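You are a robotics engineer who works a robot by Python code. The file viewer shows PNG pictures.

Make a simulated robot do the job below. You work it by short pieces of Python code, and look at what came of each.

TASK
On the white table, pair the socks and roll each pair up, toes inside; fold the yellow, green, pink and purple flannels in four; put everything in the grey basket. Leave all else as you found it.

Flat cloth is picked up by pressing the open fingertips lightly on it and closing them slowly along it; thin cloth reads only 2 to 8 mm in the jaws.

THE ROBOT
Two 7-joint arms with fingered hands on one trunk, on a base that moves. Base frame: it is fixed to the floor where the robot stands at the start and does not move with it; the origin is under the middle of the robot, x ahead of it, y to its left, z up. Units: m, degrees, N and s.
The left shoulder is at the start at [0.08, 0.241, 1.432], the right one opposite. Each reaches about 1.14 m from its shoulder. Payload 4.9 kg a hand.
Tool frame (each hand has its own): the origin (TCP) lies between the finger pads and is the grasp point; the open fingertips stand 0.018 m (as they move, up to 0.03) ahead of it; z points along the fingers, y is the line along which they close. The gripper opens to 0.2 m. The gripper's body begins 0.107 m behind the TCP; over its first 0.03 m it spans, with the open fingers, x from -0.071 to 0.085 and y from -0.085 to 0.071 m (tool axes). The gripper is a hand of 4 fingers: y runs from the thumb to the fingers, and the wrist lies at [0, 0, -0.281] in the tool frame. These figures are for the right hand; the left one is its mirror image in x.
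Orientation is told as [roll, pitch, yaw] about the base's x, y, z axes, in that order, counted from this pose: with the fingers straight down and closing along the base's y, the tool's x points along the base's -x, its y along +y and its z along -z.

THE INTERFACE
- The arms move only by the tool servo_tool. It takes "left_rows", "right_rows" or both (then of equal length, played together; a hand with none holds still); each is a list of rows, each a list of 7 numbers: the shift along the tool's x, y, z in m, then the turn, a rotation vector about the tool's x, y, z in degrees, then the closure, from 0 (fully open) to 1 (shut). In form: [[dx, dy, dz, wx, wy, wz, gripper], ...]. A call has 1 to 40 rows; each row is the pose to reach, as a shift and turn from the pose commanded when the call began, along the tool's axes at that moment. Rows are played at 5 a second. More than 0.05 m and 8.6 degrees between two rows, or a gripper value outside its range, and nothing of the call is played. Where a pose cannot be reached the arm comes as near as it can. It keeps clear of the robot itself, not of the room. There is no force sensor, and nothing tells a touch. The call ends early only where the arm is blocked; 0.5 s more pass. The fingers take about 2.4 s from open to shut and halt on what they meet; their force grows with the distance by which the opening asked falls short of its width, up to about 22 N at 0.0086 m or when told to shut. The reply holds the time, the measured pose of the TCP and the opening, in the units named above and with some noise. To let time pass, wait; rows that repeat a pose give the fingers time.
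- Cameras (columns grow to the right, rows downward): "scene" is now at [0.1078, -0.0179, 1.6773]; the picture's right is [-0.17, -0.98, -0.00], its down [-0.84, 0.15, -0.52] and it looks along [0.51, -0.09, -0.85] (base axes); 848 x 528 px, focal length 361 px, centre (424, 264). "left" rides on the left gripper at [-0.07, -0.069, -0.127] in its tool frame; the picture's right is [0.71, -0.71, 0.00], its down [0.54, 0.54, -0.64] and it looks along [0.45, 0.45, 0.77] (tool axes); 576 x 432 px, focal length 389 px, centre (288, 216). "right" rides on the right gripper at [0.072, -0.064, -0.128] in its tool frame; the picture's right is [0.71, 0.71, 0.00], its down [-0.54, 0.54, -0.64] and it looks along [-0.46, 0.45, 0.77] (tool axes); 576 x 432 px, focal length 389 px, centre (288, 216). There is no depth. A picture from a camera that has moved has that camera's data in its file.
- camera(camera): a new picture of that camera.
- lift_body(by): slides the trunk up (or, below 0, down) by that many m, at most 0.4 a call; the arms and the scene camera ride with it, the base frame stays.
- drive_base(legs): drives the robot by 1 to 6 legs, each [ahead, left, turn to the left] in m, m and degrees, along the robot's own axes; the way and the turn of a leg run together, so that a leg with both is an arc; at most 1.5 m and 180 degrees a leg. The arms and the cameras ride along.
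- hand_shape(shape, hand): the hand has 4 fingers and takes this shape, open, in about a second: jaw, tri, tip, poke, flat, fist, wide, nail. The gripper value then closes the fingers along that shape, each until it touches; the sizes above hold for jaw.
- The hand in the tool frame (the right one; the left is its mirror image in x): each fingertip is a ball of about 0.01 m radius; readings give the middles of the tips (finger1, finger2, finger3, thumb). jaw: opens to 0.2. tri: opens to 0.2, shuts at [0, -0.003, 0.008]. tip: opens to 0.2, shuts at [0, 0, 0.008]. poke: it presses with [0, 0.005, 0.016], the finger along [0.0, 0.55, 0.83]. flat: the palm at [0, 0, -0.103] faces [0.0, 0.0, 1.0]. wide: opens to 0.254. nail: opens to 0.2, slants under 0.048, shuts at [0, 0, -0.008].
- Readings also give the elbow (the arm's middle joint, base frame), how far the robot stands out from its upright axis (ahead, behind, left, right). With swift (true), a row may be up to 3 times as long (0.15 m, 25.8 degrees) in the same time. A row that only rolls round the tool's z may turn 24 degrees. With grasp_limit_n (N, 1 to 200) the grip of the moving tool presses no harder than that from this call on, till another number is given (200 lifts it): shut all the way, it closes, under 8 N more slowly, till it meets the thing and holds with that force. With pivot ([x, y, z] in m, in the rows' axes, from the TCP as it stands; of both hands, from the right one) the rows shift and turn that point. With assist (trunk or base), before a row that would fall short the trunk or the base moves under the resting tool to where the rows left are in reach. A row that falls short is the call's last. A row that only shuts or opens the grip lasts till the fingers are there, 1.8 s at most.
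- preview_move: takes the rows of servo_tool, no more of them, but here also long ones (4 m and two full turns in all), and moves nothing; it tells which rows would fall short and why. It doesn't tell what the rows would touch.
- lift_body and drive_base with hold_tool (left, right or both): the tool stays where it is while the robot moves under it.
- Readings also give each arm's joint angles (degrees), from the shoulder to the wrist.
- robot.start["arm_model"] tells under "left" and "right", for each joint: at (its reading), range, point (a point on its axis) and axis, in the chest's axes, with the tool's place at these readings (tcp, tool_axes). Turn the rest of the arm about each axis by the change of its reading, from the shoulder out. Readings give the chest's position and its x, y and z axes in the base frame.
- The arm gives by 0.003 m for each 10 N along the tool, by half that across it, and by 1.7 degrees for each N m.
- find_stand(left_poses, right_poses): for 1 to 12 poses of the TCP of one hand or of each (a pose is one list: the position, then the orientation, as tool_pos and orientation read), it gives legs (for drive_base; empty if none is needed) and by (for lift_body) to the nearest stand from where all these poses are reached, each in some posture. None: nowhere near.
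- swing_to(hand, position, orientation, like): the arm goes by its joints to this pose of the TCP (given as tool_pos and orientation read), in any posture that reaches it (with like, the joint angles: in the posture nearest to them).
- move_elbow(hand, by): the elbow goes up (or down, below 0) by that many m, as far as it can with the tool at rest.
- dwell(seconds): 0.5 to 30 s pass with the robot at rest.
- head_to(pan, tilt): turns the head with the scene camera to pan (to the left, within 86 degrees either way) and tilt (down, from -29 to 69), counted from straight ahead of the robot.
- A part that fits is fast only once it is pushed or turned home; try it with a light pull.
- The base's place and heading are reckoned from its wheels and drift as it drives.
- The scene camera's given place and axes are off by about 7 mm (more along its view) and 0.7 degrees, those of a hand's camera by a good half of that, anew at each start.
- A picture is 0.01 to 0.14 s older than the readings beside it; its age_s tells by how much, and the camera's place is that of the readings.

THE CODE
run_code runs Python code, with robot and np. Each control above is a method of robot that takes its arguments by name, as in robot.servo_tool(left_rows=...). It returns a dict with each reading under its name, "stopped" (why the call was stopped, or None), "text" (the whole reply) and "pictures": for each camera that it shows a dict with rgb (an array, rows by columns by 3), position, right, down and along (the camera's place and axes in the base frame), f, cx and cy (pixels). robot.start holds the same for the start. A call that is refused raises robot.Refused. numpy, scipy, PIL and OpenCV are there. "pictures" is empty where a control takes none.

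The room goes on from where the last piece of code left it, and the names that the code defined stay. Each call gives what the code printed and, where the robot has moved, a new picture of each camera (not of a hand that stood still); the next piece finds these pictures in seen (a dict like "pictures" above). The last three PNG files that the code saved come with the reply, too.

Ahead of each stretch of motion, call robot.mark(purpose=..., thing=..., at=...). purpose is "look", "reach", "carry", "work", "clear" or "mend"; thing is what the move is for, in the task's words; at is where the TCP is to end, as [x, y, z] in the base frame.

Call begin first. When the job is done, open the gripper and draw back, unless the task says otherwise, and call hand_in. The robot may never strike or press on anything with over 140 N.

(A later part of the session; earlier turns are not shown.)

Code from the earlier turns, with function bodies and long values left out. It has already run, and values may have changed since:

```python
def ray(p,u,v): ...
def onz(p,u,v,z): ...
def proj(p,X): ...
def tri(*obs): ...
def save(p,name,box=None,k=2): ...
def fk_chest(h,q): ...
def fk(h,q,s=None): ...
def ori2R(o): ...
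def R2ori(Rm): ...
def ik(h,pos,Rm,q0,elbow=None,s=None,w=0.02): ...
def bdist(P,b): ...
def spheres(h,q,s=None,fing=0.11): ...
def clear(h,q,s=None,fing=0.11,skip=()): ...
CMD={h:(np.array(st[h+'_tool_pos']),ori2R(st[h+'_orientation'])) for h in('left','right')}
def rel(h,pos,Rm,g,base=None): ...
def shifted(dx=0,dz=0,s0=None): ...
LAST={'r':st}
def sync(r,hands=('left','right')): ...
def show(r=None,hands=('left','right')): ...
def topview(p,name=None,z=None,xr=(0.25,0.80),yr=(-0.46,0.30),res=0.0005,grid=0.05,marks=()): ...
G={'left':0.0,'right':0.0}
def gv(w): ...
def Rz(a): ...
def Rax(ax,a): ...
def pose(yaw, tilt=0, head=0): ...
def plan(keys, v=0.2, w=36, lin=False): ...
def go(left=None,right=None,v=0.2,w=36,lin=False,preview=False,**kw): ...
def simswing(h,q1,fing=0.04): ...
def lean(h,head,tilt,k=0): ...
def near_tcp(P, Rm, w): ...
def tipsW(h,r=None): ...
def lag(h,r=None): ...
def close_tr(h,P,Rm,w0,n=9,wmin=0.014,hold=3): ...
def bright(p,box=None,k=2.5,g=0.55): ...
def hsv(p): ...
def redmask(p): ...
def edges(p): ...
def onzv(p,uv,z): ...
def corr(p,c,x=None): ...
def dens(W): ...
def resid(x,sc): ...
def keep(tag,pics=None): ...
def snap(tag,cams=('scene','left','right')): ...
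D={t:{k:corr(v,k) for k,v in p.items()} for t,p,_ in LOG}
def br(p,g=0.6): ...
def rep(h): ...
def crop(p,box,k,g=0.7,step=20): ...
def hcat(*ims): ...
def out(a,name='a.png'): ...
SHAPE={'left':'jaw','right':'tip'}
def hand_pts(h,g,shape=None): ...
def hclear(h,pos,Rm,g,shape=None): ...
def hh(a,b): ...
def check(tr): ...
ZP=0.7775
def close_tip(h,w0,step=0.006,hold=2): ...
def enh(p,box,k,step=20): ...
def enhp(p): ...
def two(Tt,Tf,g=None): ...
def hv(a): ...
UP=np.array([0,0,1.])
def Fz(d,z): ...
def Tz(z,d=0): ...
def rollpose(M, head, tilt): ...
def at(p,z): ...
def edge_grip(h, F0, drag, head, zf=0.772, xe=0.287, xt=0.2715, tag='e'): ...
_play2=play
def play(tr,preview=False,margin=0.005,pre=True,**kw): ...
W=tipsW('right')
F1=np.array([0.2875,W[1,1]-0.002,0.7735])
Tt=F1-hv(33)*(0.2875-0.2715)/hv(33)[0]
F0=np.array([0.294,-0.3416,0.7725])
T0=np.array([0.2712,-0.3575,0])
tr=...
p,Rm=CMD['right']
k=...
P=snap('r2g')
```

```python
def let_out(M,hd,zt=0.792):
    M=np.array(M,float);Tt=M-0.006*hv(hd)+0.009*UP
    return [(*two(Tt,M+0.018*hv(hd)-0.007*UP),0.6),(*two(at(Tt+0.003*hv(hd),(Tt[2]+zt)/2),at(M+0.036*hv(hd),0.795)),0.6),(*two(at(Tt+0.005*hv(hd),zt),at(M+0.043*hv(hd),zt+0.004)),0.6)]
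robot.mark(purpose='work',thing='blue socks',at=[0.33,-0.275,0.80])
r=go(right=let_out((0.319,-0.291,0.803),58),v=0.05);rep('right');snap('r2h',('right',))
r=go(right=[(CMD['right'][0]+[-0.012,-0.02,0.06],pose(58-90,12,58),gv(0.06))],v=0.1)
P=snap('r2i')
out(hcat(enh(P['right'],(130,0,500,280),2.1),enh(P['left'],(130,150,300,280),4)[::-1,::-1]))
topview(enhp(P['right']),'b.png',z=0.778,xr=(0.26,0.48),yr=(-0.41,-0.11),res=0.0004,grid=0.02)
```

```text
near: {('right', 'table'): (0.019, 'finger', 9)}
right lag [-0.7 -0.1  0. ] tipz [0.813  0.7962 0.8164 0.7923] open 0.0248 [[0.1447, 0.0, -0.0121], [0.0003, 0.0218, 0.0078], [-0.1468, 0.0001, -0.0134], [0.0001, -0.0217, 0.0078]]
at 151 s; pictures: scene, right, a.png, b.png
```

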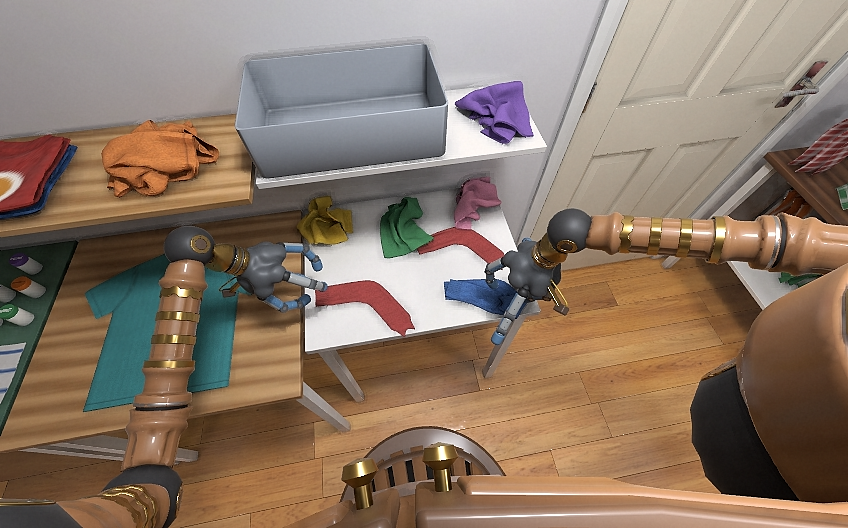

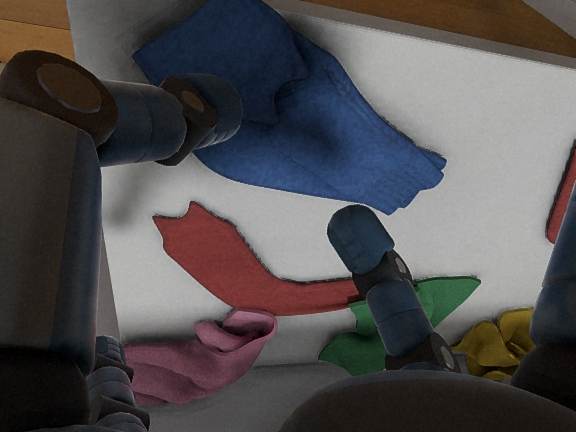

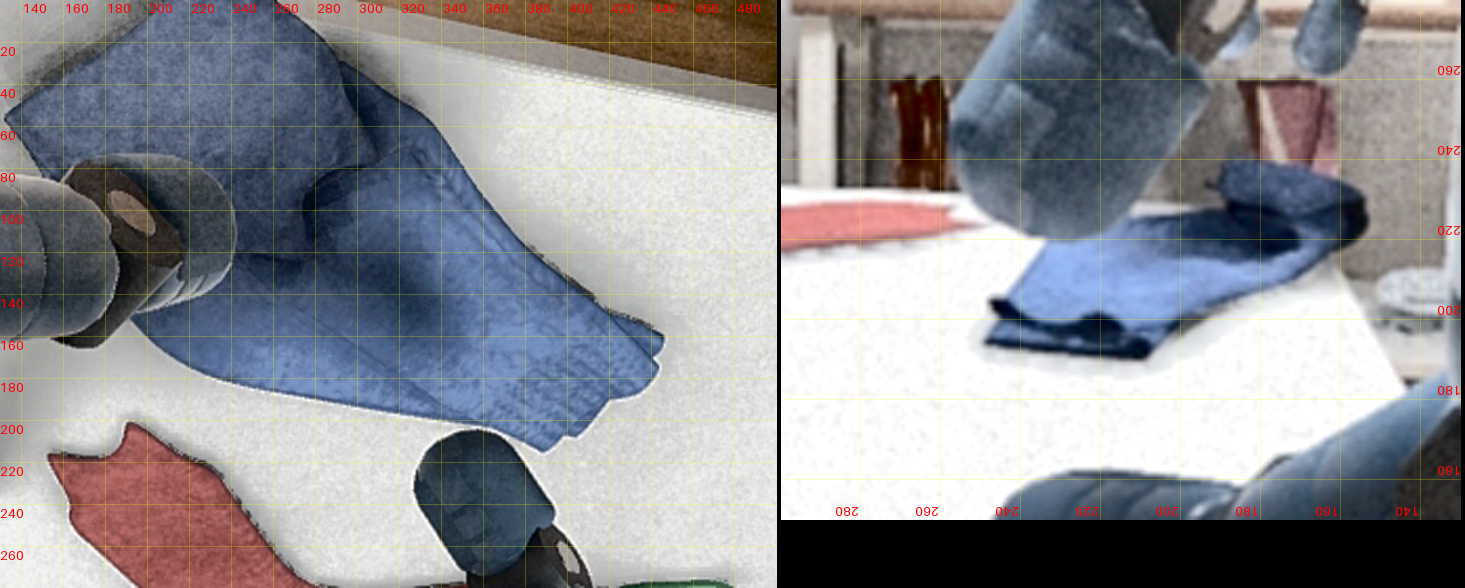

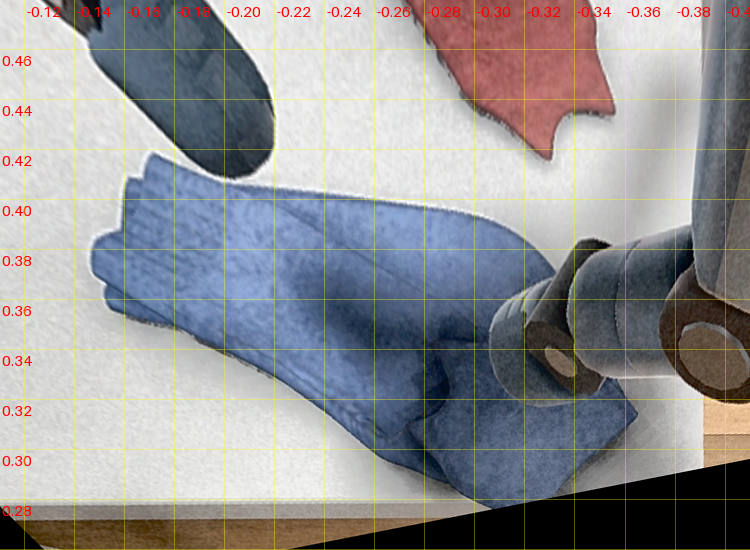

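```python
out(np.vstack([hcat(enh(D['r2g']['right'],(180,70,440,260),3),enh(D['r2h']['right'],(150,0,410,260),3)),]))
out(hcat(enh(D['r2i']['right'],(130,0,370,180),3.5),enh(D['r2i']['left'],(140,195,230,255),9)[::-1,::-1]),'b.png')
```

```text
at 151 s; pictures: a.png, b.png
```

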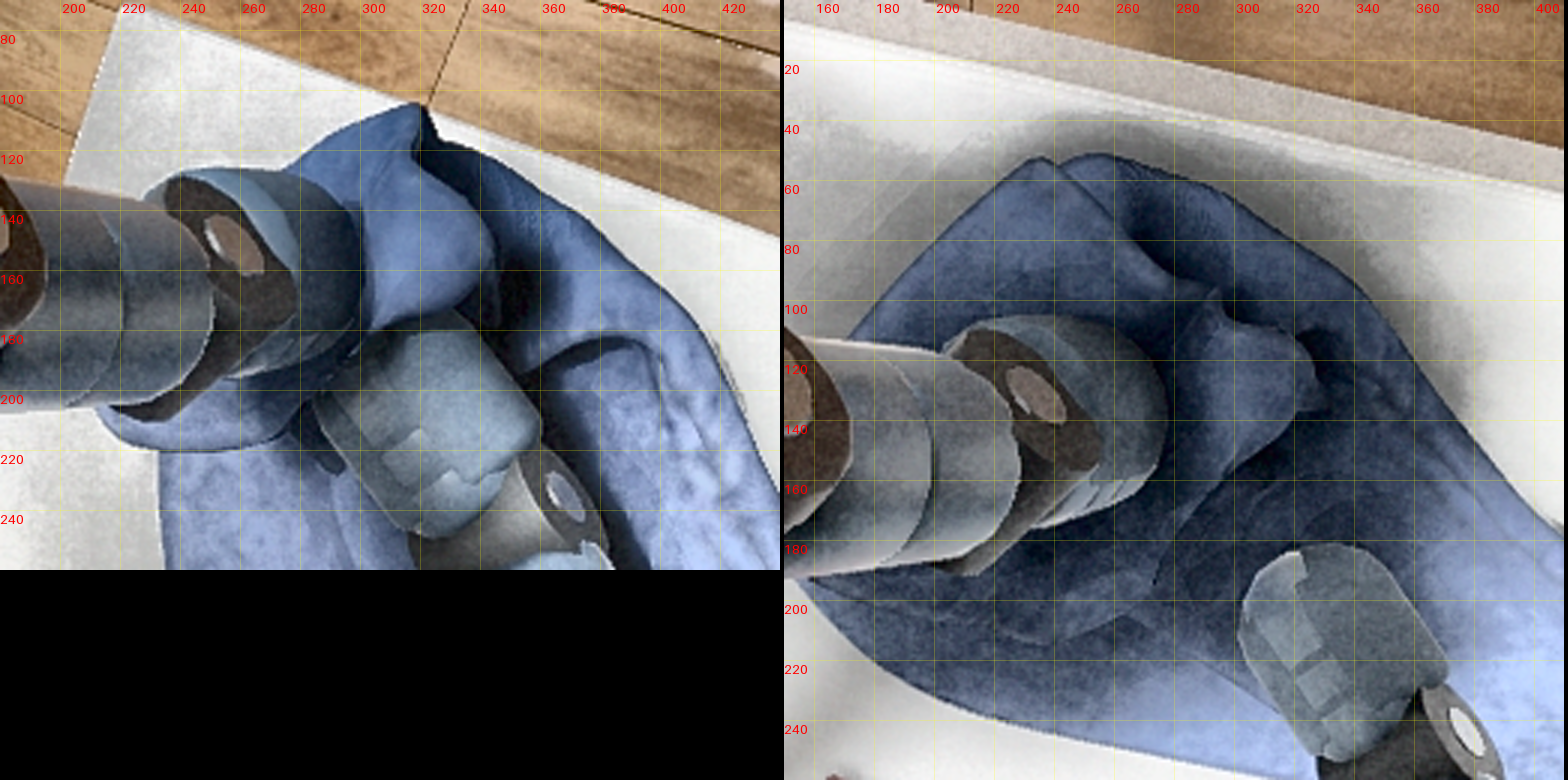

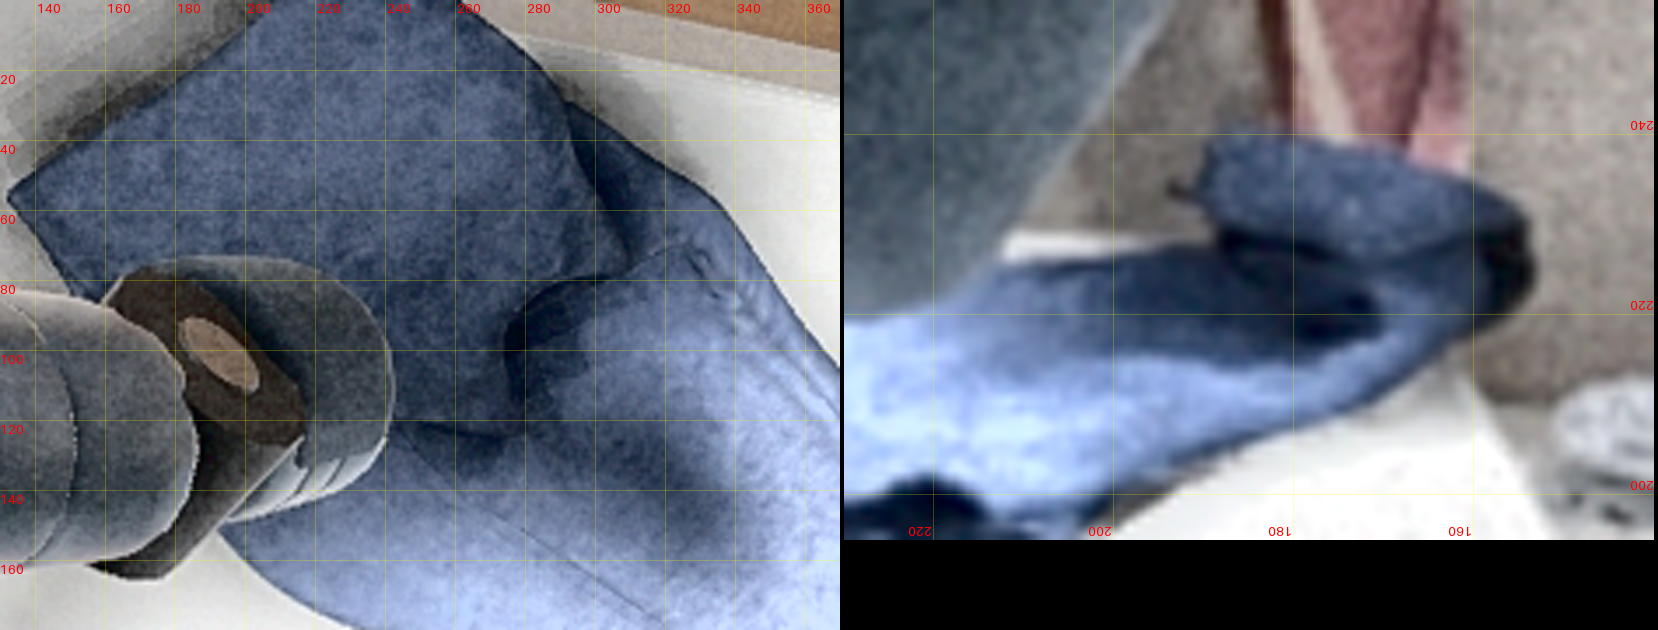

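```python
hd=42;u=hv(hd)
F0=np.array([0.321,-0.313,0.7755]);F1=np.array([0.289,-0.315,0.7755])
def back(F,d,z): return at(F-d*u,z)
p,Rm,g=two(back(F0,0.075,0.748),F0)
robot.mark(purpose='reach',thing='blue socks',at=list(p))
r=go(right=[(p+0.04*UP,Rm,g),(p,Rm,g,0.7)],v=0.08);rep('right');snap('r3a',('right',))
feed=[two(back(F0+(F1-F0)*s,0.075-0.03*s,0.748-0.012*s),F0+(F1-F0)*s) for s in np.linspace(0,1,7)[1:]]
up=[two(back(F1,d,z),F1+dz*UP) for d,z,dz in((0.037,0.741,0),(0.030,0.747,0),(0.026,0.752,0),(0.024,0.757,0.001),(0.023,0.761,0.003))]
robot.mark(purpose='work',thing='blue socks',at=list(up[-1][0]))
r=play({'right':feed});rep('right');snap('r3b',('right',))
r=play({'right':up});rep('right');print(tipsW('right'));P=snap('r3c',('right',))
out(hcat(*[enh(D[t]['right'],(150,40,450,300),1.8) for t in('r3a','r3b','r3c')]))
```

```text
near: {('right', 'table'): (0.003, 'finger', 8)}
right lag [-0.9  1.1  3.2] tipz [0.7818 0.7796 0.7858 0.751 ] open 0.062 [[0.1443, -0.0008, -0.011], [-0.0006, 0.0407, 0.0077], [-0.1468, 0.0001, -0.0134], [0.0004, -0.0399, 0.008]]
near: {('right', 'table'): (0.003, 'finger', 0)}
right lag [-0.4  0.4  0.7] tipz [0.7695 0.7803 0.7709 0.7368] open 0.0446 [[0.1416, 0.0001, -0.0086], [-0.0002, 0.0351, 0.0073], [-0.1451, 0.0001, -0.0118], [0.0, -0.0288, 0.0089]]
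near: {('right', 'table'): (0.001, 'finger', 4)}
right lag [-0.5  0.4  0.1] tipz [0.7744 0.7855 0.7751 0.7706] open 0.0244 [[0.129, -0.0005, 0.0008], [-0.0003, 0.018, 0.002], [-0.1224, -0.0003, 0.0022], [-0.0004, -0.0059, 0.0026]]
[[ 0.1903 -0.2294  0.7744]
 [ 0.2881 -0.3153  0.7855]
 [ 0.359  -0.4159  0.7751]
 [ 0.2744 -0.3279  0.7706]]
at 158 s; pictures: scene, right, a.png
```

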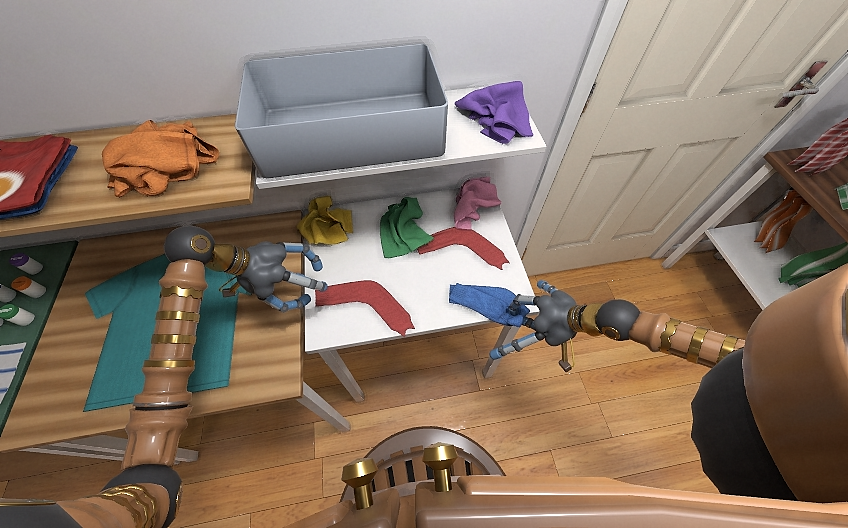

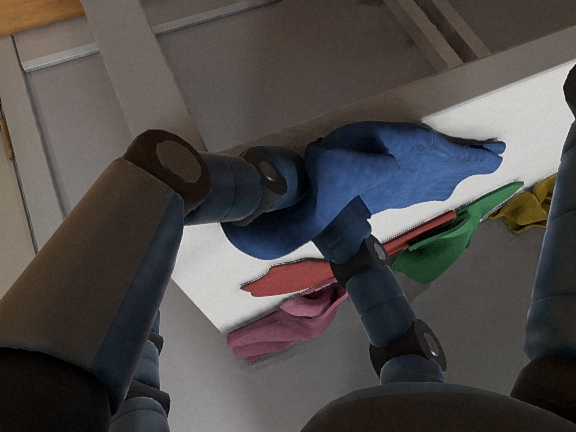

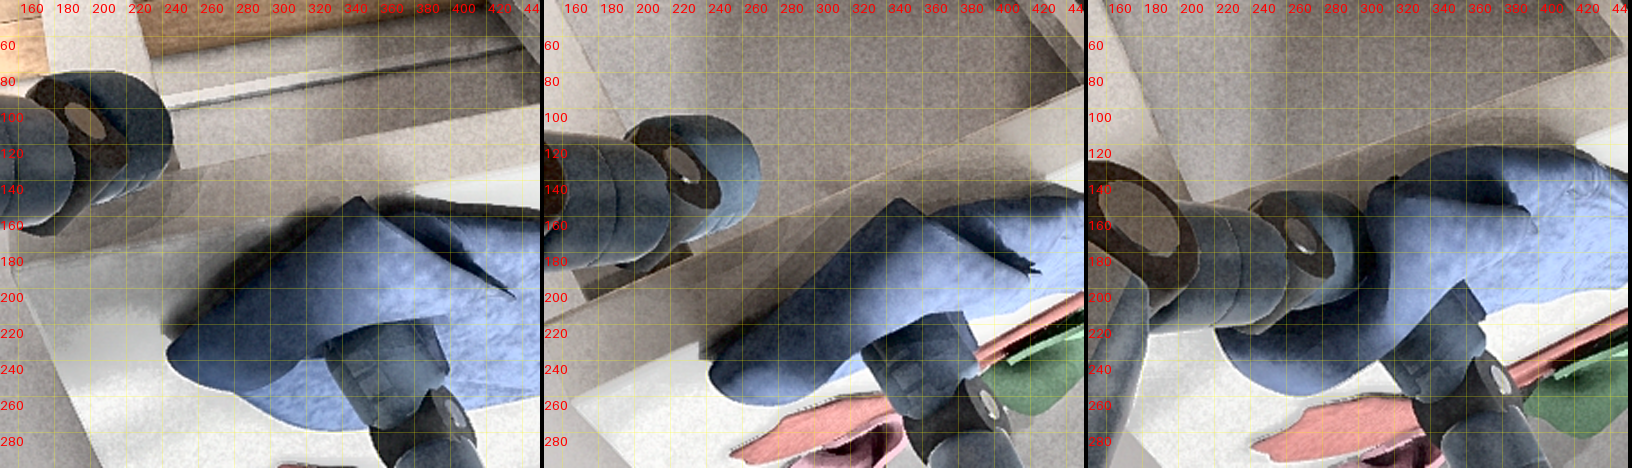

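```python
p,Rm=CMD['right']
k=[(p+0.002*UP,Rm,1.0,0.6)]+[(*rollpose(M,hd,t),1.0) for M,hd,t in(((0.286,-0.316,0.797),46,-15),((0.296,-0.301,0.814),52,18),((0.308,-0.281,0.818),57,46),((0.322,-0.258,0.807),60,52))]
robot.mark(purpose='work',thing='blue socks',at=list(k[-1][0]))
r=go(right=k,v=0.05);rep('right');P=snap('r3d')
out(hcat(enh(P['scene'],(420,240,560,340),4,10),enh(P['right'],(130,20,470,320),1.7),enh(P['left'],(130,150,300,280),3)[::-1,::-1]))
```

```text
near: {('right', 'table'): (-0.001, 'finger', 1)}
right lag [-0.5  0.6  0.3] tipz [0.8057 0.797  0.8072 0.8122] open 0.0205 [[0.116, 0.0003, 0.0063], [0.0002, 0.0157, 0.0017], [-0.1152, 0.0002, 0.0059], [0.0001, -0.0065, 0.0054]]
at 163 s; pictures: scene, right, a.png
```

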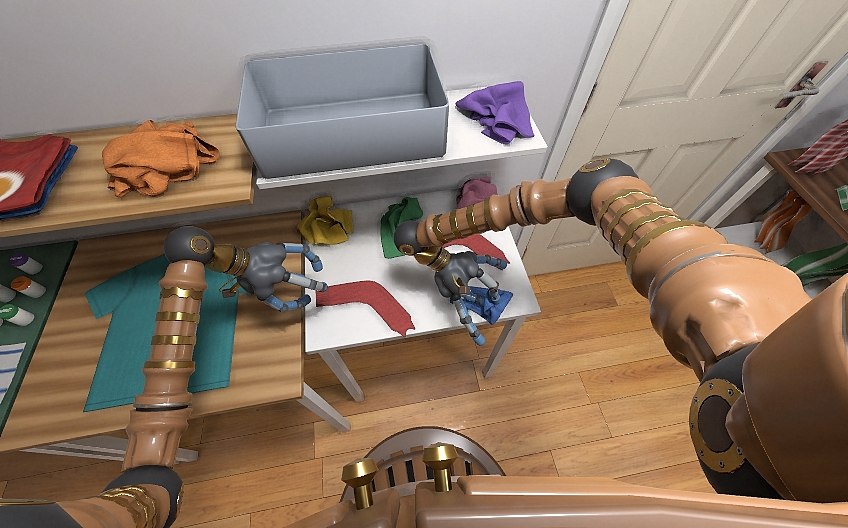

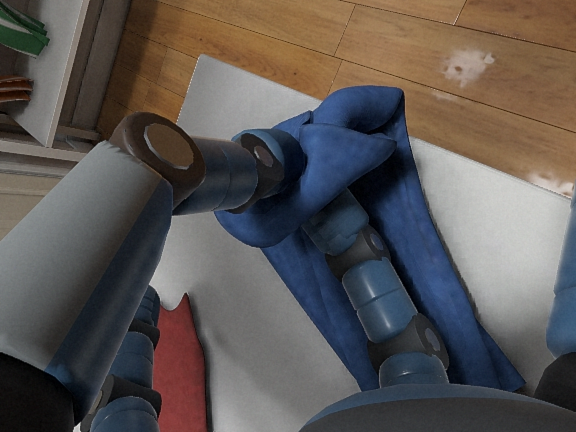

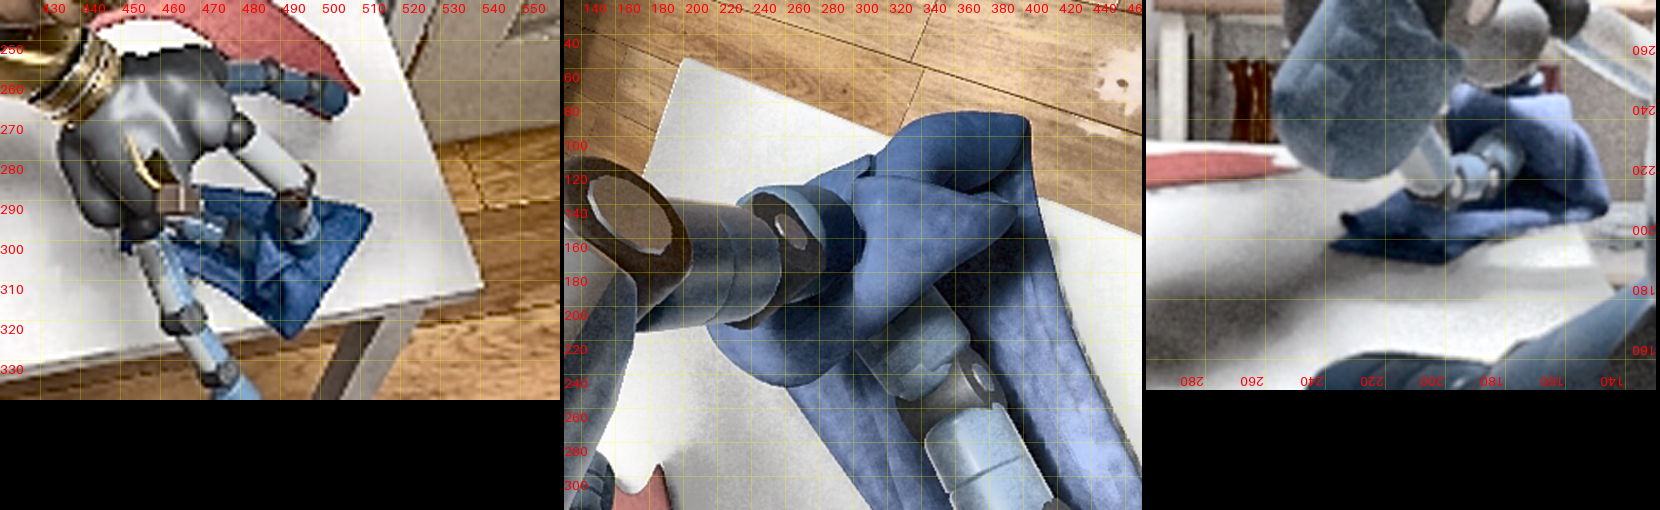

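```python
M=np.array([0.322,-0.258,0.807]);hd=60;u=hv(hd)
k=[(*two(at(M-0.004*u,0.815),at(M+0.022*u,0.797)),0.6),(*two(at(M+0.002*u,0.808),at(M+0.046*u,0.795)),0.7),(*two(at(M+0.008*u,0.793),at(M+0.060*u,0.795)),0.7)]
robot.mark(purpose='work',thing='blue socks',at=list(k[-1][0]))
r=go(right=k,v=0.05);rep('right');snap('r3e',('right',))
r=go(right=[(CMD['right'][0]+[-0.004,-0.007,0.03],None,None),(CMD['right'][0]+[-0.02,-0.035,0.07],pose(hd-90,8,hd),gv(0.075))],v=0.1)
P=snap('r3f')
out(hcat(enh(D['r3e']['right'],(130,0,450,280),1.7),enh(P['right'],(130,0,450,280),1.7),enh(P['left'],(130,170,260,270),4)[::-1,::-1]))
topview(enhp(P['right']),'b.png',z=0.78,xr=(0.24,0.44),yr=(-0.38,-0.11),res=0.0004,grid=0.02)
```

```text
near: {('right', 'table'): (0.02, 'finger', 10)}
right lag [ 0.2 -0.1  0.1] tipz [0.8132 0.7955 0.8155 0.7938] open 0.0314 [[0.1453, -0.0011, -0.0117], [-0.0001, 0.0256, 0.0075], [-0.1462, -0.0009, -0.0129], [-0.0006, -0.0257, 0.0074]]
at 168 s; pictures: scene, right, a.png, b.png
```

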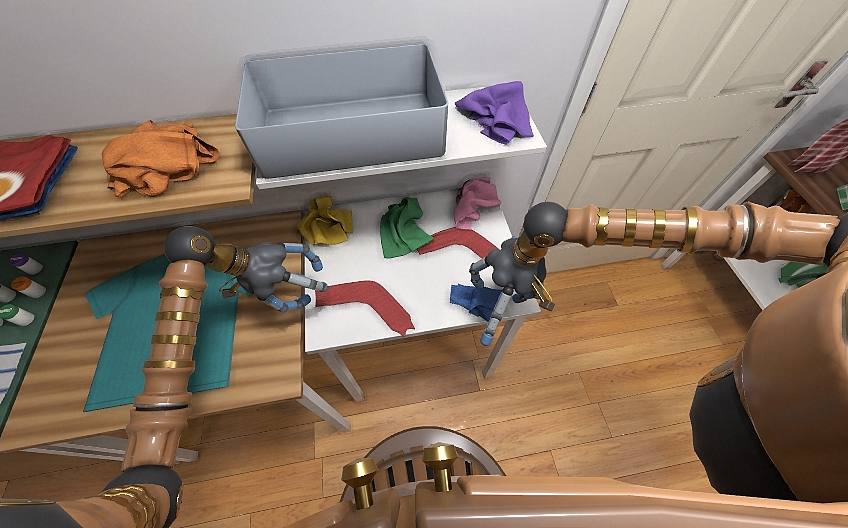

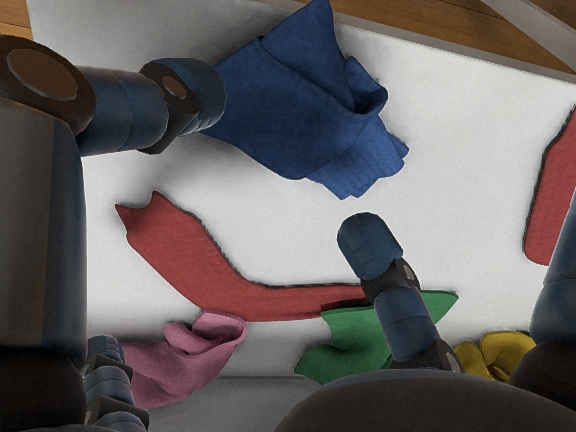

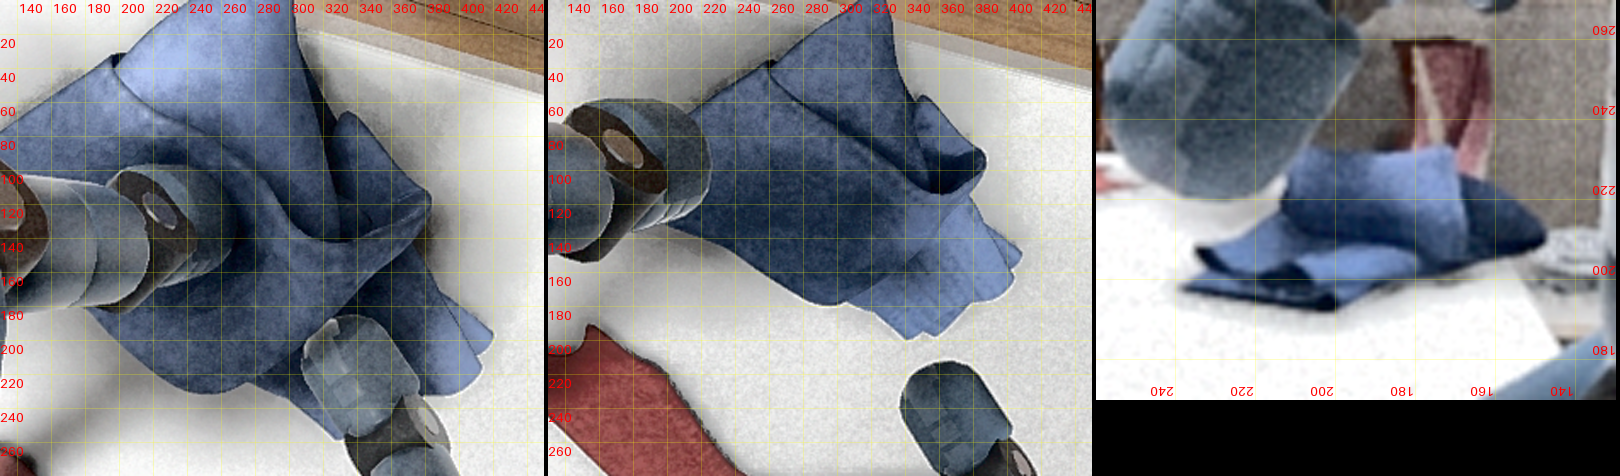

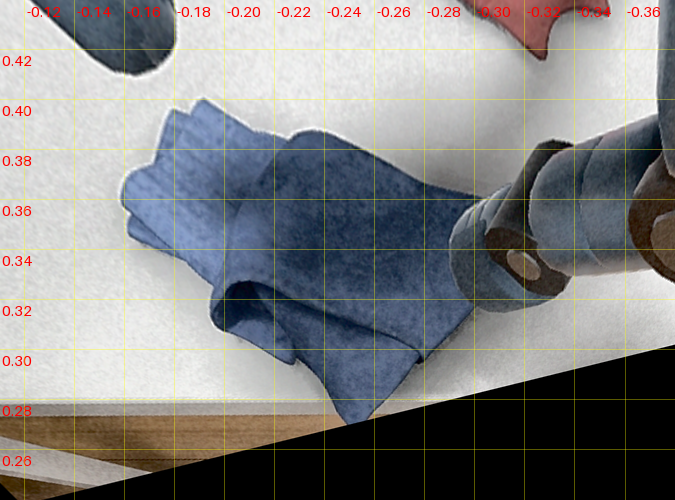

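```python
topview(br(P['right']),'b.png',z=0.767,xr=(0.38,0.72),yr=(-0.41,0.05),res=0.0005,grid=0.02)
topview(br(P['scene'],0.8),'a.png',z=0.767,xr=(0.26,0.72),yr=(-0.25,0.28),res=0.0006,grid=0.02)
```

```text
at 168 s; pictures: b.png, a.png
```

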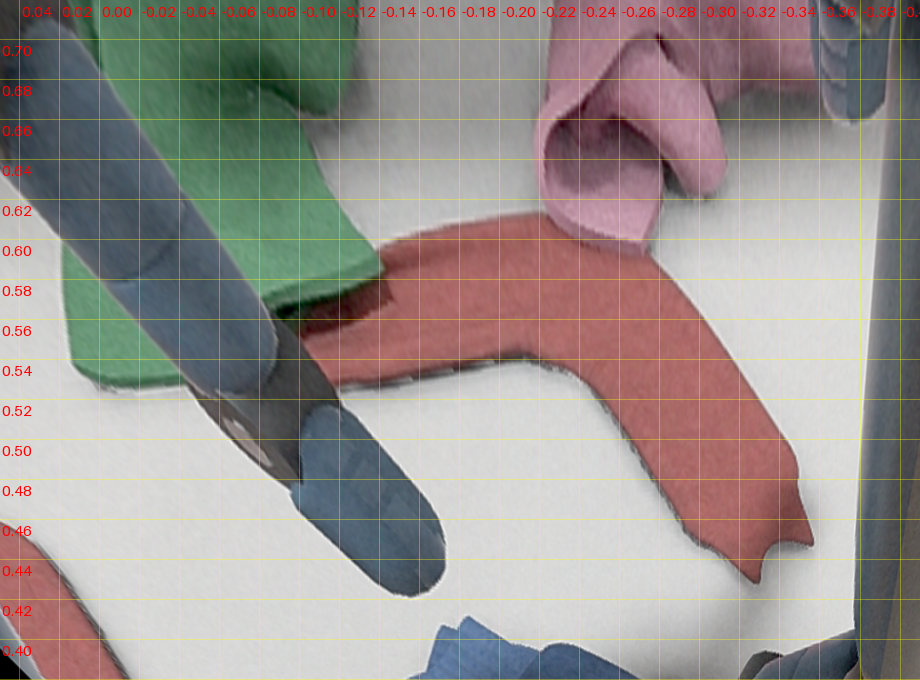

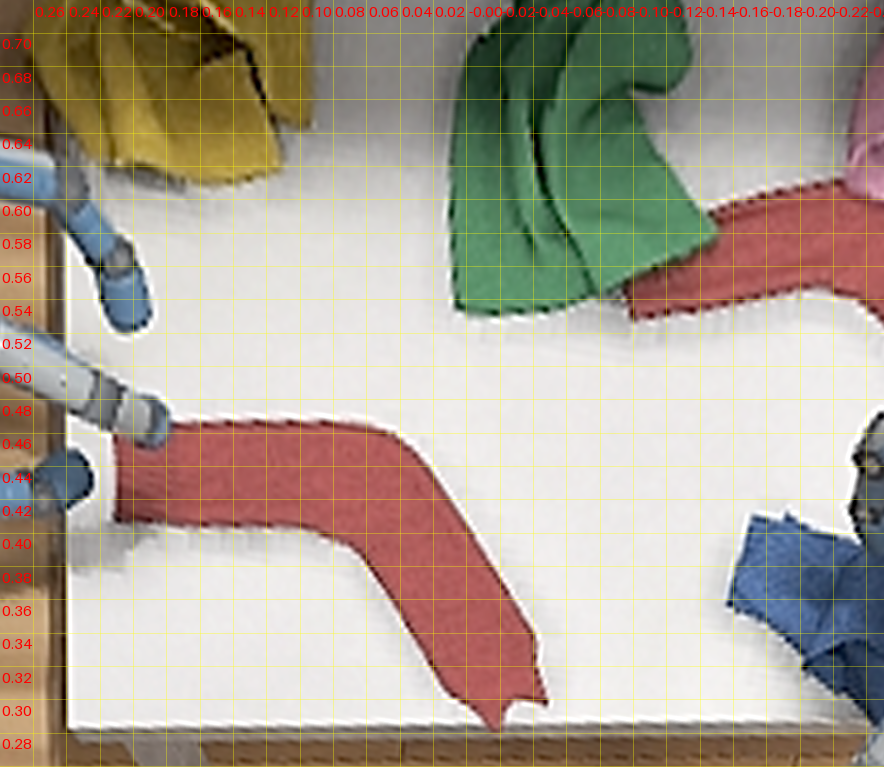

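```python
def simswing(h,q1,g=None):
    s=LAST['r'];qa=np.array(s[h+'_joint angles']);a0=fk(h,qa,s)[0];a1=fk(h,q1,s)[0];dev=0;cl=(9,);zmin=9
    for a in np.linspace(0.05,1,20):
        qq=qa+(q1-qa)*a;t,Rm,pts,_=fk(h,qq,s);dev=max(dev,np.linalg.norm(t-(a0+(a1-a0)*a)));zmin=min(zmin,t[2])
        cl=min(cl,min((d,k,n) for k,(d,n) in hclear(h,t,Rm,G[h] if g is None else g).items()))
    return round(dev,3),round(zmin,3),cl
for tp in((0.39,0.06,0.90),(0.37,0.10,0.90)):
  for el in([0.05,0.36,1.03],[0.02,0.42,1.05]):
    q,e,er,elb=ik('left',tp,pose(-170),[45,25,-60,100,30,-100,-40],elbow=np.array(el),s=LAST['r'],w=0.01)
    if q[1]<0:
        q2=q.copy();q2[0]+=180;q2[1]*=-1;q2[2]-=180;q=q2
    print(tp,q.round(0),round(e,4),elb,simswing('left',q))
```

```text
(0.39, 0.06, 0.9) [  34.   27.  -70.  108.   28. -115.  -33.] 0.0 [0.1095 0.3309 1.0393] (np.float64(0.257), np.float64(0.803), (-0.002, 'table', 'finger'))
(0.39, 0.06, 0.9) [  36.   30.  -74.  108.   31. -113.  -30.] 0.0 [0.1206 0.3467 1.0491] (np.float64(0.272), np.float64(0.807), (0.003, 'table', 'finger'))
(0.37, 0.1, 0.9) [  46.   28.  -80.  113.   30. -115.  -33.] 0.0 [0.0873 0.3683 1.0386] (np.float64(0.261), np.float64(0.81), (0.006, 'table', 'finger'))
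(0.37, 0.1, 0.9) [  46.   29.  -81.  113.   32. -114.  -32.] 0.0 [0.0923 0.3759 1.0434] (np.float64(0.268), np.float64(0.812), (0.008, 'table', 'finger'))
at 168 s; pictures: none, as the robot has not moved
```

```python
best=[]
for tp in((0.40,0.12,0.90),(0.42,0.08,0.90),(0.42,0.14,0.91)):
 for tl in(20,):
  for el in([0.0,0.27,0.99],[0.0,0.30,0.99],[0.0,0.33,0.99]):
    q,e,er,elb=ik('left',tp,pose(-170,tl,-20),[20,12,-40,105,10,-100,-40],elbow=np.array(el),s=LAST['r'],w=0.01)
    if q[1]<0: q[0]+=180;q[1]*=-1;q[2]-=180
    print(tp,q.round(0),round(e,4),elb,simswing('left',q))
```

```text
(0.4, 0.12, 0.9) [  81.    6.  -97.  122.    7. -101.  -60.] 0.0 [-0.044   0.2768  0.986 ] (np.float64(0.209), np.float64(0.776), (-0.022, 'table', 'finger'))
(0.4, 0.12, 0.9) [  77.   11.  -96.  122.   10. -100.  -55.] 0.0 [-0.0325  0.3115  0.9913] (np.float64(0.205), np.float64(0.787), (-0.014, 'table', 'finger'))
(0.4, 0.12, 0.9) [ 75.  15. -97. 122.  13. -99. -50.] 0.0 [-0.0225  0.3372  0.9975] (np.float64(0.206), np.float64(0.794), (-0.007, 'table', 'finger'))
(0.42, 0.08, 0.9) [  48.    8.  -70.  118.    7. -100.  -54.] 0.0 [-0.0109  0.2743  0.9907] (np.float64(0.201), np.float64(0.778), (-0.022, 'table', 'finger'))
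(0.42, 0.08, 0.9) [  54.   12.  -79.  118.    9. -100.  -50.] 0.0 [-0.0003  0.299   0.9951] (np.float64(0.205), np.float64(0.784), (-0.017, 'table', 'finger'))
(0.42, 0.08, 0.9) [ 56.  15. -83. 118.  12. -99. -47.] 0.0 [0.0104 0.3215 1.0009] (np.float64(0.21), np.float64(0.791), (-0.011, 'table', 'finger'))
(0.42, 0.14, 0.91) [  61.    6.  -74.  121.    8. -102.  -63.] 0.0 [-0.0265  0.2764  0.9882] (np.float64(0.201), np.float64(0.781), (-0.019, 'table', 'finger'))
(0.42, 0.14, 0.91) [  66.   10.  -82.  121.   11. -102.  -58.] 0.0 [-0.0191  0.305   0.9924] (np.float64(0.203), np.float64(0.788), (-0.013, 'table', 'finger'))
(0.42, 0.14, 0.91) [  68.   14.  -87.  121.   14. -101.  -54.] 0.0 [-0.011   0.3315  0.9983] (np.float64(0.206), np.float64(0.795), (-0.007, 'table', 'finger'))
at 168 s; pictures: none, as the robot has not moved
```

```python
robot.mark(purpose='reach',thing='red sock',at=[0.43,0.09,0.90])
r=go(left=[((0.43,0.09,0.90),pose(-170,20,-20),gv(0.12))]);show(hands=('left',))
q0_=np.array(r['left_joint angles'])
for tp in((0.44,0.06,0.90),):
  for el in([0.02,0.27,0.99],[0.02,0.31,0.99],[0.03,0.36,1.01]):
    q,e,er,elb=ik('left',tp,pose(-170,18,-20),[20,12,-40,105,10,-100,-40],elbow=np.array(el),s=LAST['r'],w=0.01)
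    if q[1]<0: q[0]+=180;q[1]*=-1;q[2]-=180
    print(tp,q.round(0),round(e,4),elb,simswing('left',q))
```

```text
left hand would fall short: row 6, 7 (row 6: joint 1 at its end (1 is at the shoulder); short by 0.017 m and 7.0 degrees; another posture of the arm reaches the last pose; with assist the robot looks for a place from which the rows are in reach)
left fingertips at the last pose, as now bent (base frame): [[0.396, 0.083, 0.881], [0.438, 0.051, 0.9], [0.47, 0.098, 0.905], [0.426, 0.129, 0.886]]
Traceback (most recent call last):
  File "code71", line 3, in <module>
    r=go(left=[((0.43,0.09,0.90),pose(-170,20,-20),gv(0.12))]);show(hands=('left',))
  File "code10", line 63, in go
    return play(tr,preview,**kw)
  File "code60", line 8, in play
    if 'fall short' in t: print(t);raise RuntimeError('would fall short, not played')
                                   ^^^^^^^^^^^^^^^^^^^^^^^^^^^^^^^^^^^^^^^^^^^^^^^^^^
RuntimeError: would fall short, not played
at 168 s; pictures: scene
```

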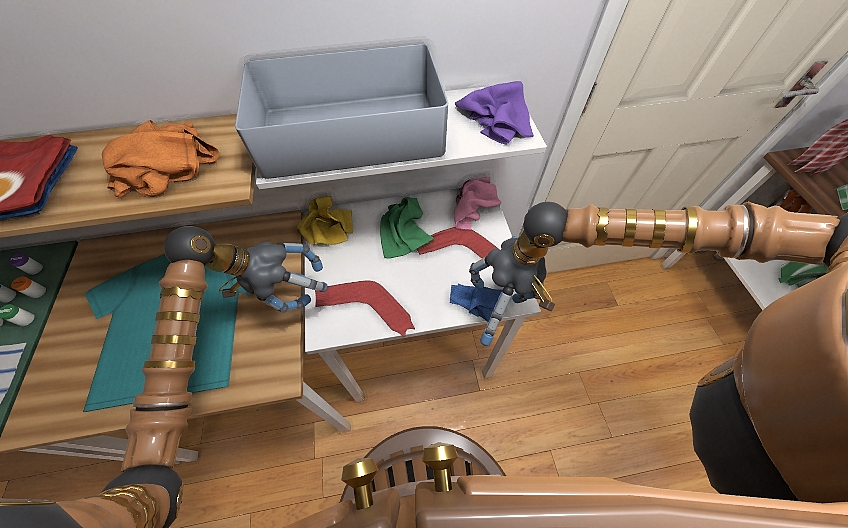

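```python
robot.mark(purpose='reach',thing='red sock',at=[0.40,0.16,0.895])
r=go(left=[((0.40,0.16,0.895),pose(-170,25,-20),gv(0.12))]);show(hands=('left',))
for tp in((0.43,0.10,0.905),(0.45,0.08,0.905)):
  for el in([0.0,0.27,0.99],[0.0,0.31,0.99],[0.01,0.36,1.01]):
    q,e,er,elb=ik('left',tp,pose(-170,22,-20),[20,12,-40,105,10,-100,-40],elbow=np.array(el),s=LAST['r'],w=0.01)
    if q[1]<0: q[0]+=180;q[1]*=-1;q[2]-=180
    print(tp,q.round(0),round(e,4),elb,simswing('left',q))
```

```text
t 170.6 stopped None
left [0.3996, 0.1615, 0.8945] [12.9, 21.4, -167.4] open 0.1191 q [-75.4, -13.3, 61.4, 125.0, 12.6, -92.9, -59.1] elb [-0.077, 0.33, 0.993]
(0.43, 0.1, 0.905) [ 54.   7. -72. 118.   7. -99. -58.] 0.0 [-0.018   0.276   0.9904] (np.float64(0.088), np.float64(0.871), (0.071, 'table', 'finger'))
(0.43, 0.1, 0.905) [ 60.  12. -82. 118.  11. -98. -52.] 0.0 [-0.0052  0.3105  0.9967] (np.float64(0.112), np.float64(0.877), (0.071, 'shelf', 'palm'))
(0.43, 0.1, 0.905) [ 62.  20. -89. 118.  16. -96. -45.] 0.0 [0.0156 0.3567 1.0111] (np.float64(0.158), np.float64(0.884), (0.044, 'shelf', 'finger'))
(0.45, 0.08, 0.905) [ 35.   9. -55. 115.   7. -98. -56.] 0.0 [0.0049 0.2676 0.9943] (np.float64(0.087), np.float64(0.869), (0.069, 'table', 'finger'))
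(0.45, 0.08, 0.905) [ 46.  13. -70. 115.  10. -97. -51.] 0.0 [0.0178 0.2998 1.0004] (np.float64(0.11), np.float64(0.875), (0.063, 'shelf', 'palm'))
(0.45, 0.08, 0.905) [ 52.  20. -81. 115.  15. -96. -44.] 0.0 [0.0386 0.3431 1.0142] (np.float64(0.153), np.float64(0.881), (0.047, 'shelf', 'palm'))
at 171 s; pictures: scene, left
```

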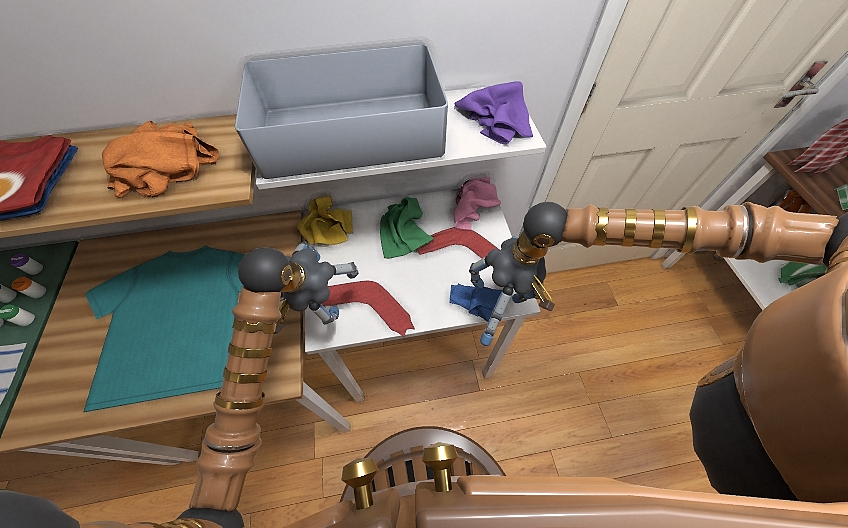

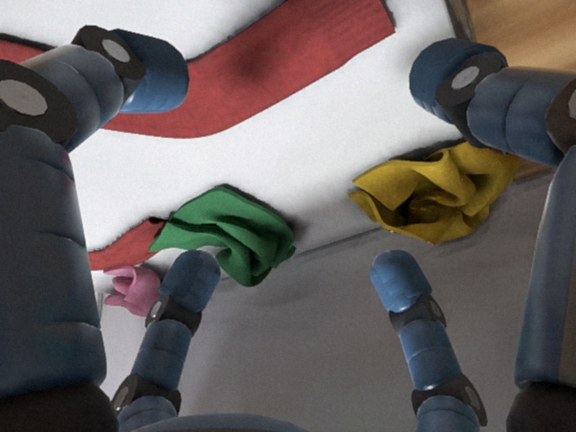

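```python
robot.mark(purpose='reach',thing='red sock',at=[0.45,0.08,0.905])
r=robot.swing_to(hand='left',position=[0.45,0.08,0.905],orientation=[float(a) for a in R2ori(pose(-170,22,-20))],like=[46,13,-70,115,10,-97,-51])
sync(r,('left',));show(hands=('left',))
print(hclear('left',*CMD['left'],0.0,'tip'))
r=robot.hand_shape(shape='tip',hand='left');sync(r,());G['left']=0.0;SHAPE['left']='tip'
# test the two pinches together
def rolled(yaw,t,head): return pose(yaw,t,head)
for lp,ly in(((0.540,-0.148),-168),):
  for rp,ry in(((0.485,-0.313),-57),((0.485,-0.313),-80),((0.485,-0.313),-35)):
    a=(np.array([*lp,ZP]),pose(ly,5,ly+180),gv(0.06));b=(np.array([*rp,ZP]),pose(ry),gv(0.06))
    print(ry,hh(a,b),hclear('left',*a)['shelf'],hclear('right',*b)['shelf'])
```

```text
t 178.3 stopped None
left [0.4498, 0.0799, 0.905] [11.6, 19.0, -168.1] open 0.1195 q [45.4, 11.1, -67.5, 116.1, 9.0, -97.7, -53.4] elb [0.008, 0.286, 0.996]
{'shelf': (0.071, 'palm'), 'wshelf': (0.113, 'palm'), 'wall': (0.178, 'side'), 'table': (0.091, 'side'), 'wtable': (0.119, 'finger'), 'bF': (0.086, 'palm'), 'bB': (0.221, 'side'), 'bR': (0.217, 'finger'), 'bL': (0.133, 'palm')}
-57 -0.007350907676709496 (0.003, 'wrist') (0.017, 'wrist')
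-80 -0.0011665083131243148 (0.003, 'wrist') (0.017, 'wrist')
-35 0.0180488962496625 (0.003, 'wrist') (0.017, 'wrist')
at 179 s; pictures: scene, left
```

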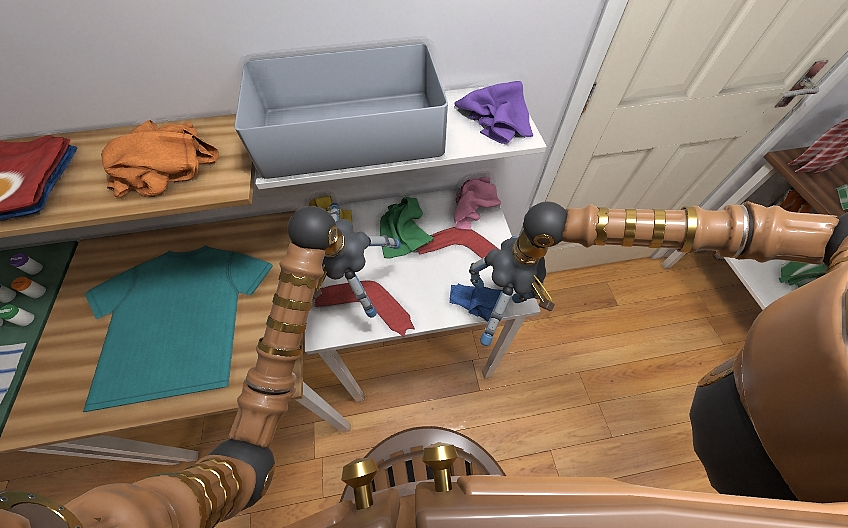

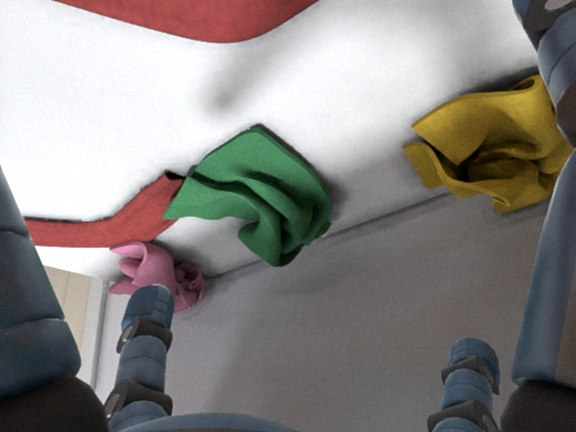

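```python
def low_tcp(P,Rm,w):
    r_=0.01+w/2;T=np.array([[0,r_,.008],[0,-r_,.008]])@Rm.T;return np.array(P,float)-T[T[:,2].argmin()]
Rl=pose(-180,35,-90);w=0.012
a=low_tcp((0.543,-0.127,0.7715),Rl,w);b=low_tcp((0.462,-0.10,0.7715),Rl,w)
robot.mark(purpose='reach',thing='red sock',at=list(a))
tr=plan({'left':[((0.475,-0.05,0.85),pose(-178,33,-70),gv(0.04)),(a+[-0.01,0,0.03],Rl,gv(w)),(a,Rl,None,0.6)]},v=0.12)
r=play(tr);rep('left');show(hands=('left',))
robot.mark(purpose='work',thing='red sock',at=list(b))
r=go(left=[(b,None,None)],v=0.05);rep('left')
r=go(left=[(b+[-0.005,0.01,0.03],None,None),((0.44,-0.08,0.84),pose(-165,5,-90),gv(0.065))],v=0.1)
P=snap('rb1')
topview(br(P['left']),'b.png',z=0.767,xr=(0.36,0.70),yr=(-0.41,0.05),res=0.0005,grid=0.02)
topview(br(P['right']),'a.png',z=0.767,xr=(0.36,0.70),yr=(-0.41,0.05),res=0.0005,grid=0.02)
```

```text
near: {('left', 'shelf'): (0.004, 'wrist', 13), ('left', 'table'): (-0.001, 'finger', 17), ('left', 'bF'): (0.021, 'wrist', 13)}
Traceback (most recent call last):
  File "code74", line 8, in <module>
    r=play(tr);rep('left');show(hands=('left',))
  File "code60", line 10, in play
    return _play2(tr,preview,margin,**kw)
  File "code36", line 49, in play
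    if (k=='table' and d<-0.012) or (k!='table' and d<margin): raise RuntimeError('too near, not played')
                                                               ^^^^^^^^^^^^^^^^^^^^^^^^^^^^^^^^^^^^^^^^^^
RuntimeError: too near, not played
at 179 s; pictures: scene
```

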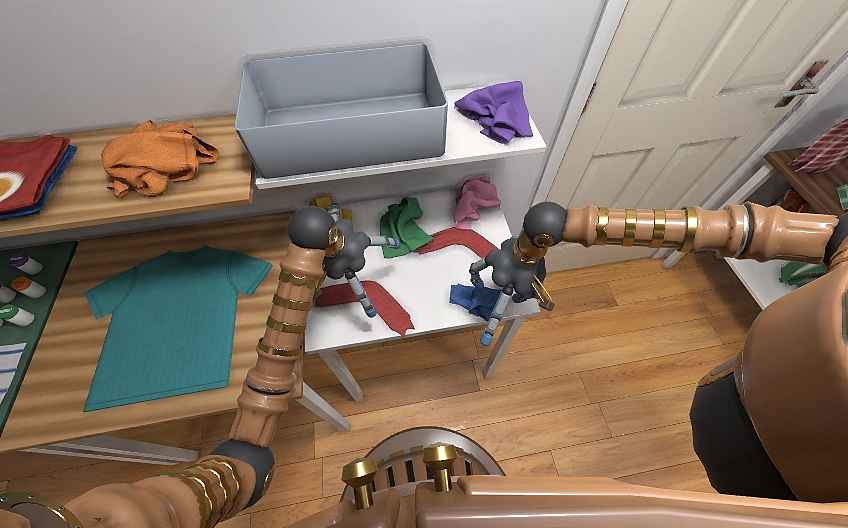

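```python
Rl=pose(-174,42,-84)
a=low_tcp((0.543,-0.127,0.7715),Rl,w);b=low_tcp((0.462,-0.10,0.7715),Rl,w)
robot.mark(purpose='reach',thing='red sock',at=list(a))
tr=plan({'left':[((0.47,-0.05,0.845),pose(-174,38,-70),gv(0.04)),(a+[-0.008,0,0.02],Rl,gv(w)),(a,Rl,None,0.6)]},v=0.12)
r=play(tr);rep('left');show(hands=('left',))
robot.mark(purpose='work',thing='red sock',at=list(b))
r=go(left=[(b,None,None)],v=0.05);rep('left')
r=go(left=[(b+[-0.005,0.01,0.03],None,None),((0.43,-0.08,0.85),pose(-160,8,-80),gv(0.065))],v=0.1)
P=snap('rb1')
topview(br(P['left']),'b.png',z=0.767,xr=(0.36,0.70),yr=(-0.41,0.05),res=0.0005,grid=0.02)
topview(br(P['right']),'a.png',z=0.767,xr=(0.36,0.70),yr=(-0.41,0.05),res=0.0005,grid=0.02)
```

```text
near: {('left', 'table'): (-0.002, 'finger', 17)}
left lag [ 0.7  0.3 -0.8] tipz [0.7966 0.7912 0.7965 0.7718] open 0.0116 [[-0.1442, 0.0, -0.0117], [0.0, 0.0156, 0.0088], [0.1463, 0.0005, -0.0124], [-0.0001, -0.0148, 0.0077]]
t 183.3 stopped None
left [0.5444, -0.1332, 0.7874] [41.8, -0.2, -173.9] open 0.0116 q [13.4, 32.9, -54.6, 64.4, 62.2, -60.7, -60.8] elb [0.173, 0.269, 1.069]
near: {('left', 'table'): (-0.002, 'finger', 0)}
left lag [ 0.5  0.3 -0.8] tipz [0.7964 0.7912 0.7967 0.7718] open 0.0112 [[-0.1442, 0.0, -0.0117], [0.0, 0.0156, 0.0088], [0.1463, 0.0005, -0.0124], [-0.0001, -0.0148, 0.0077]]
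near: {('left', 'table'): (0.016, 'finger', 0)}
at 188 s; pictures: scene, left, b.png, a.png
```

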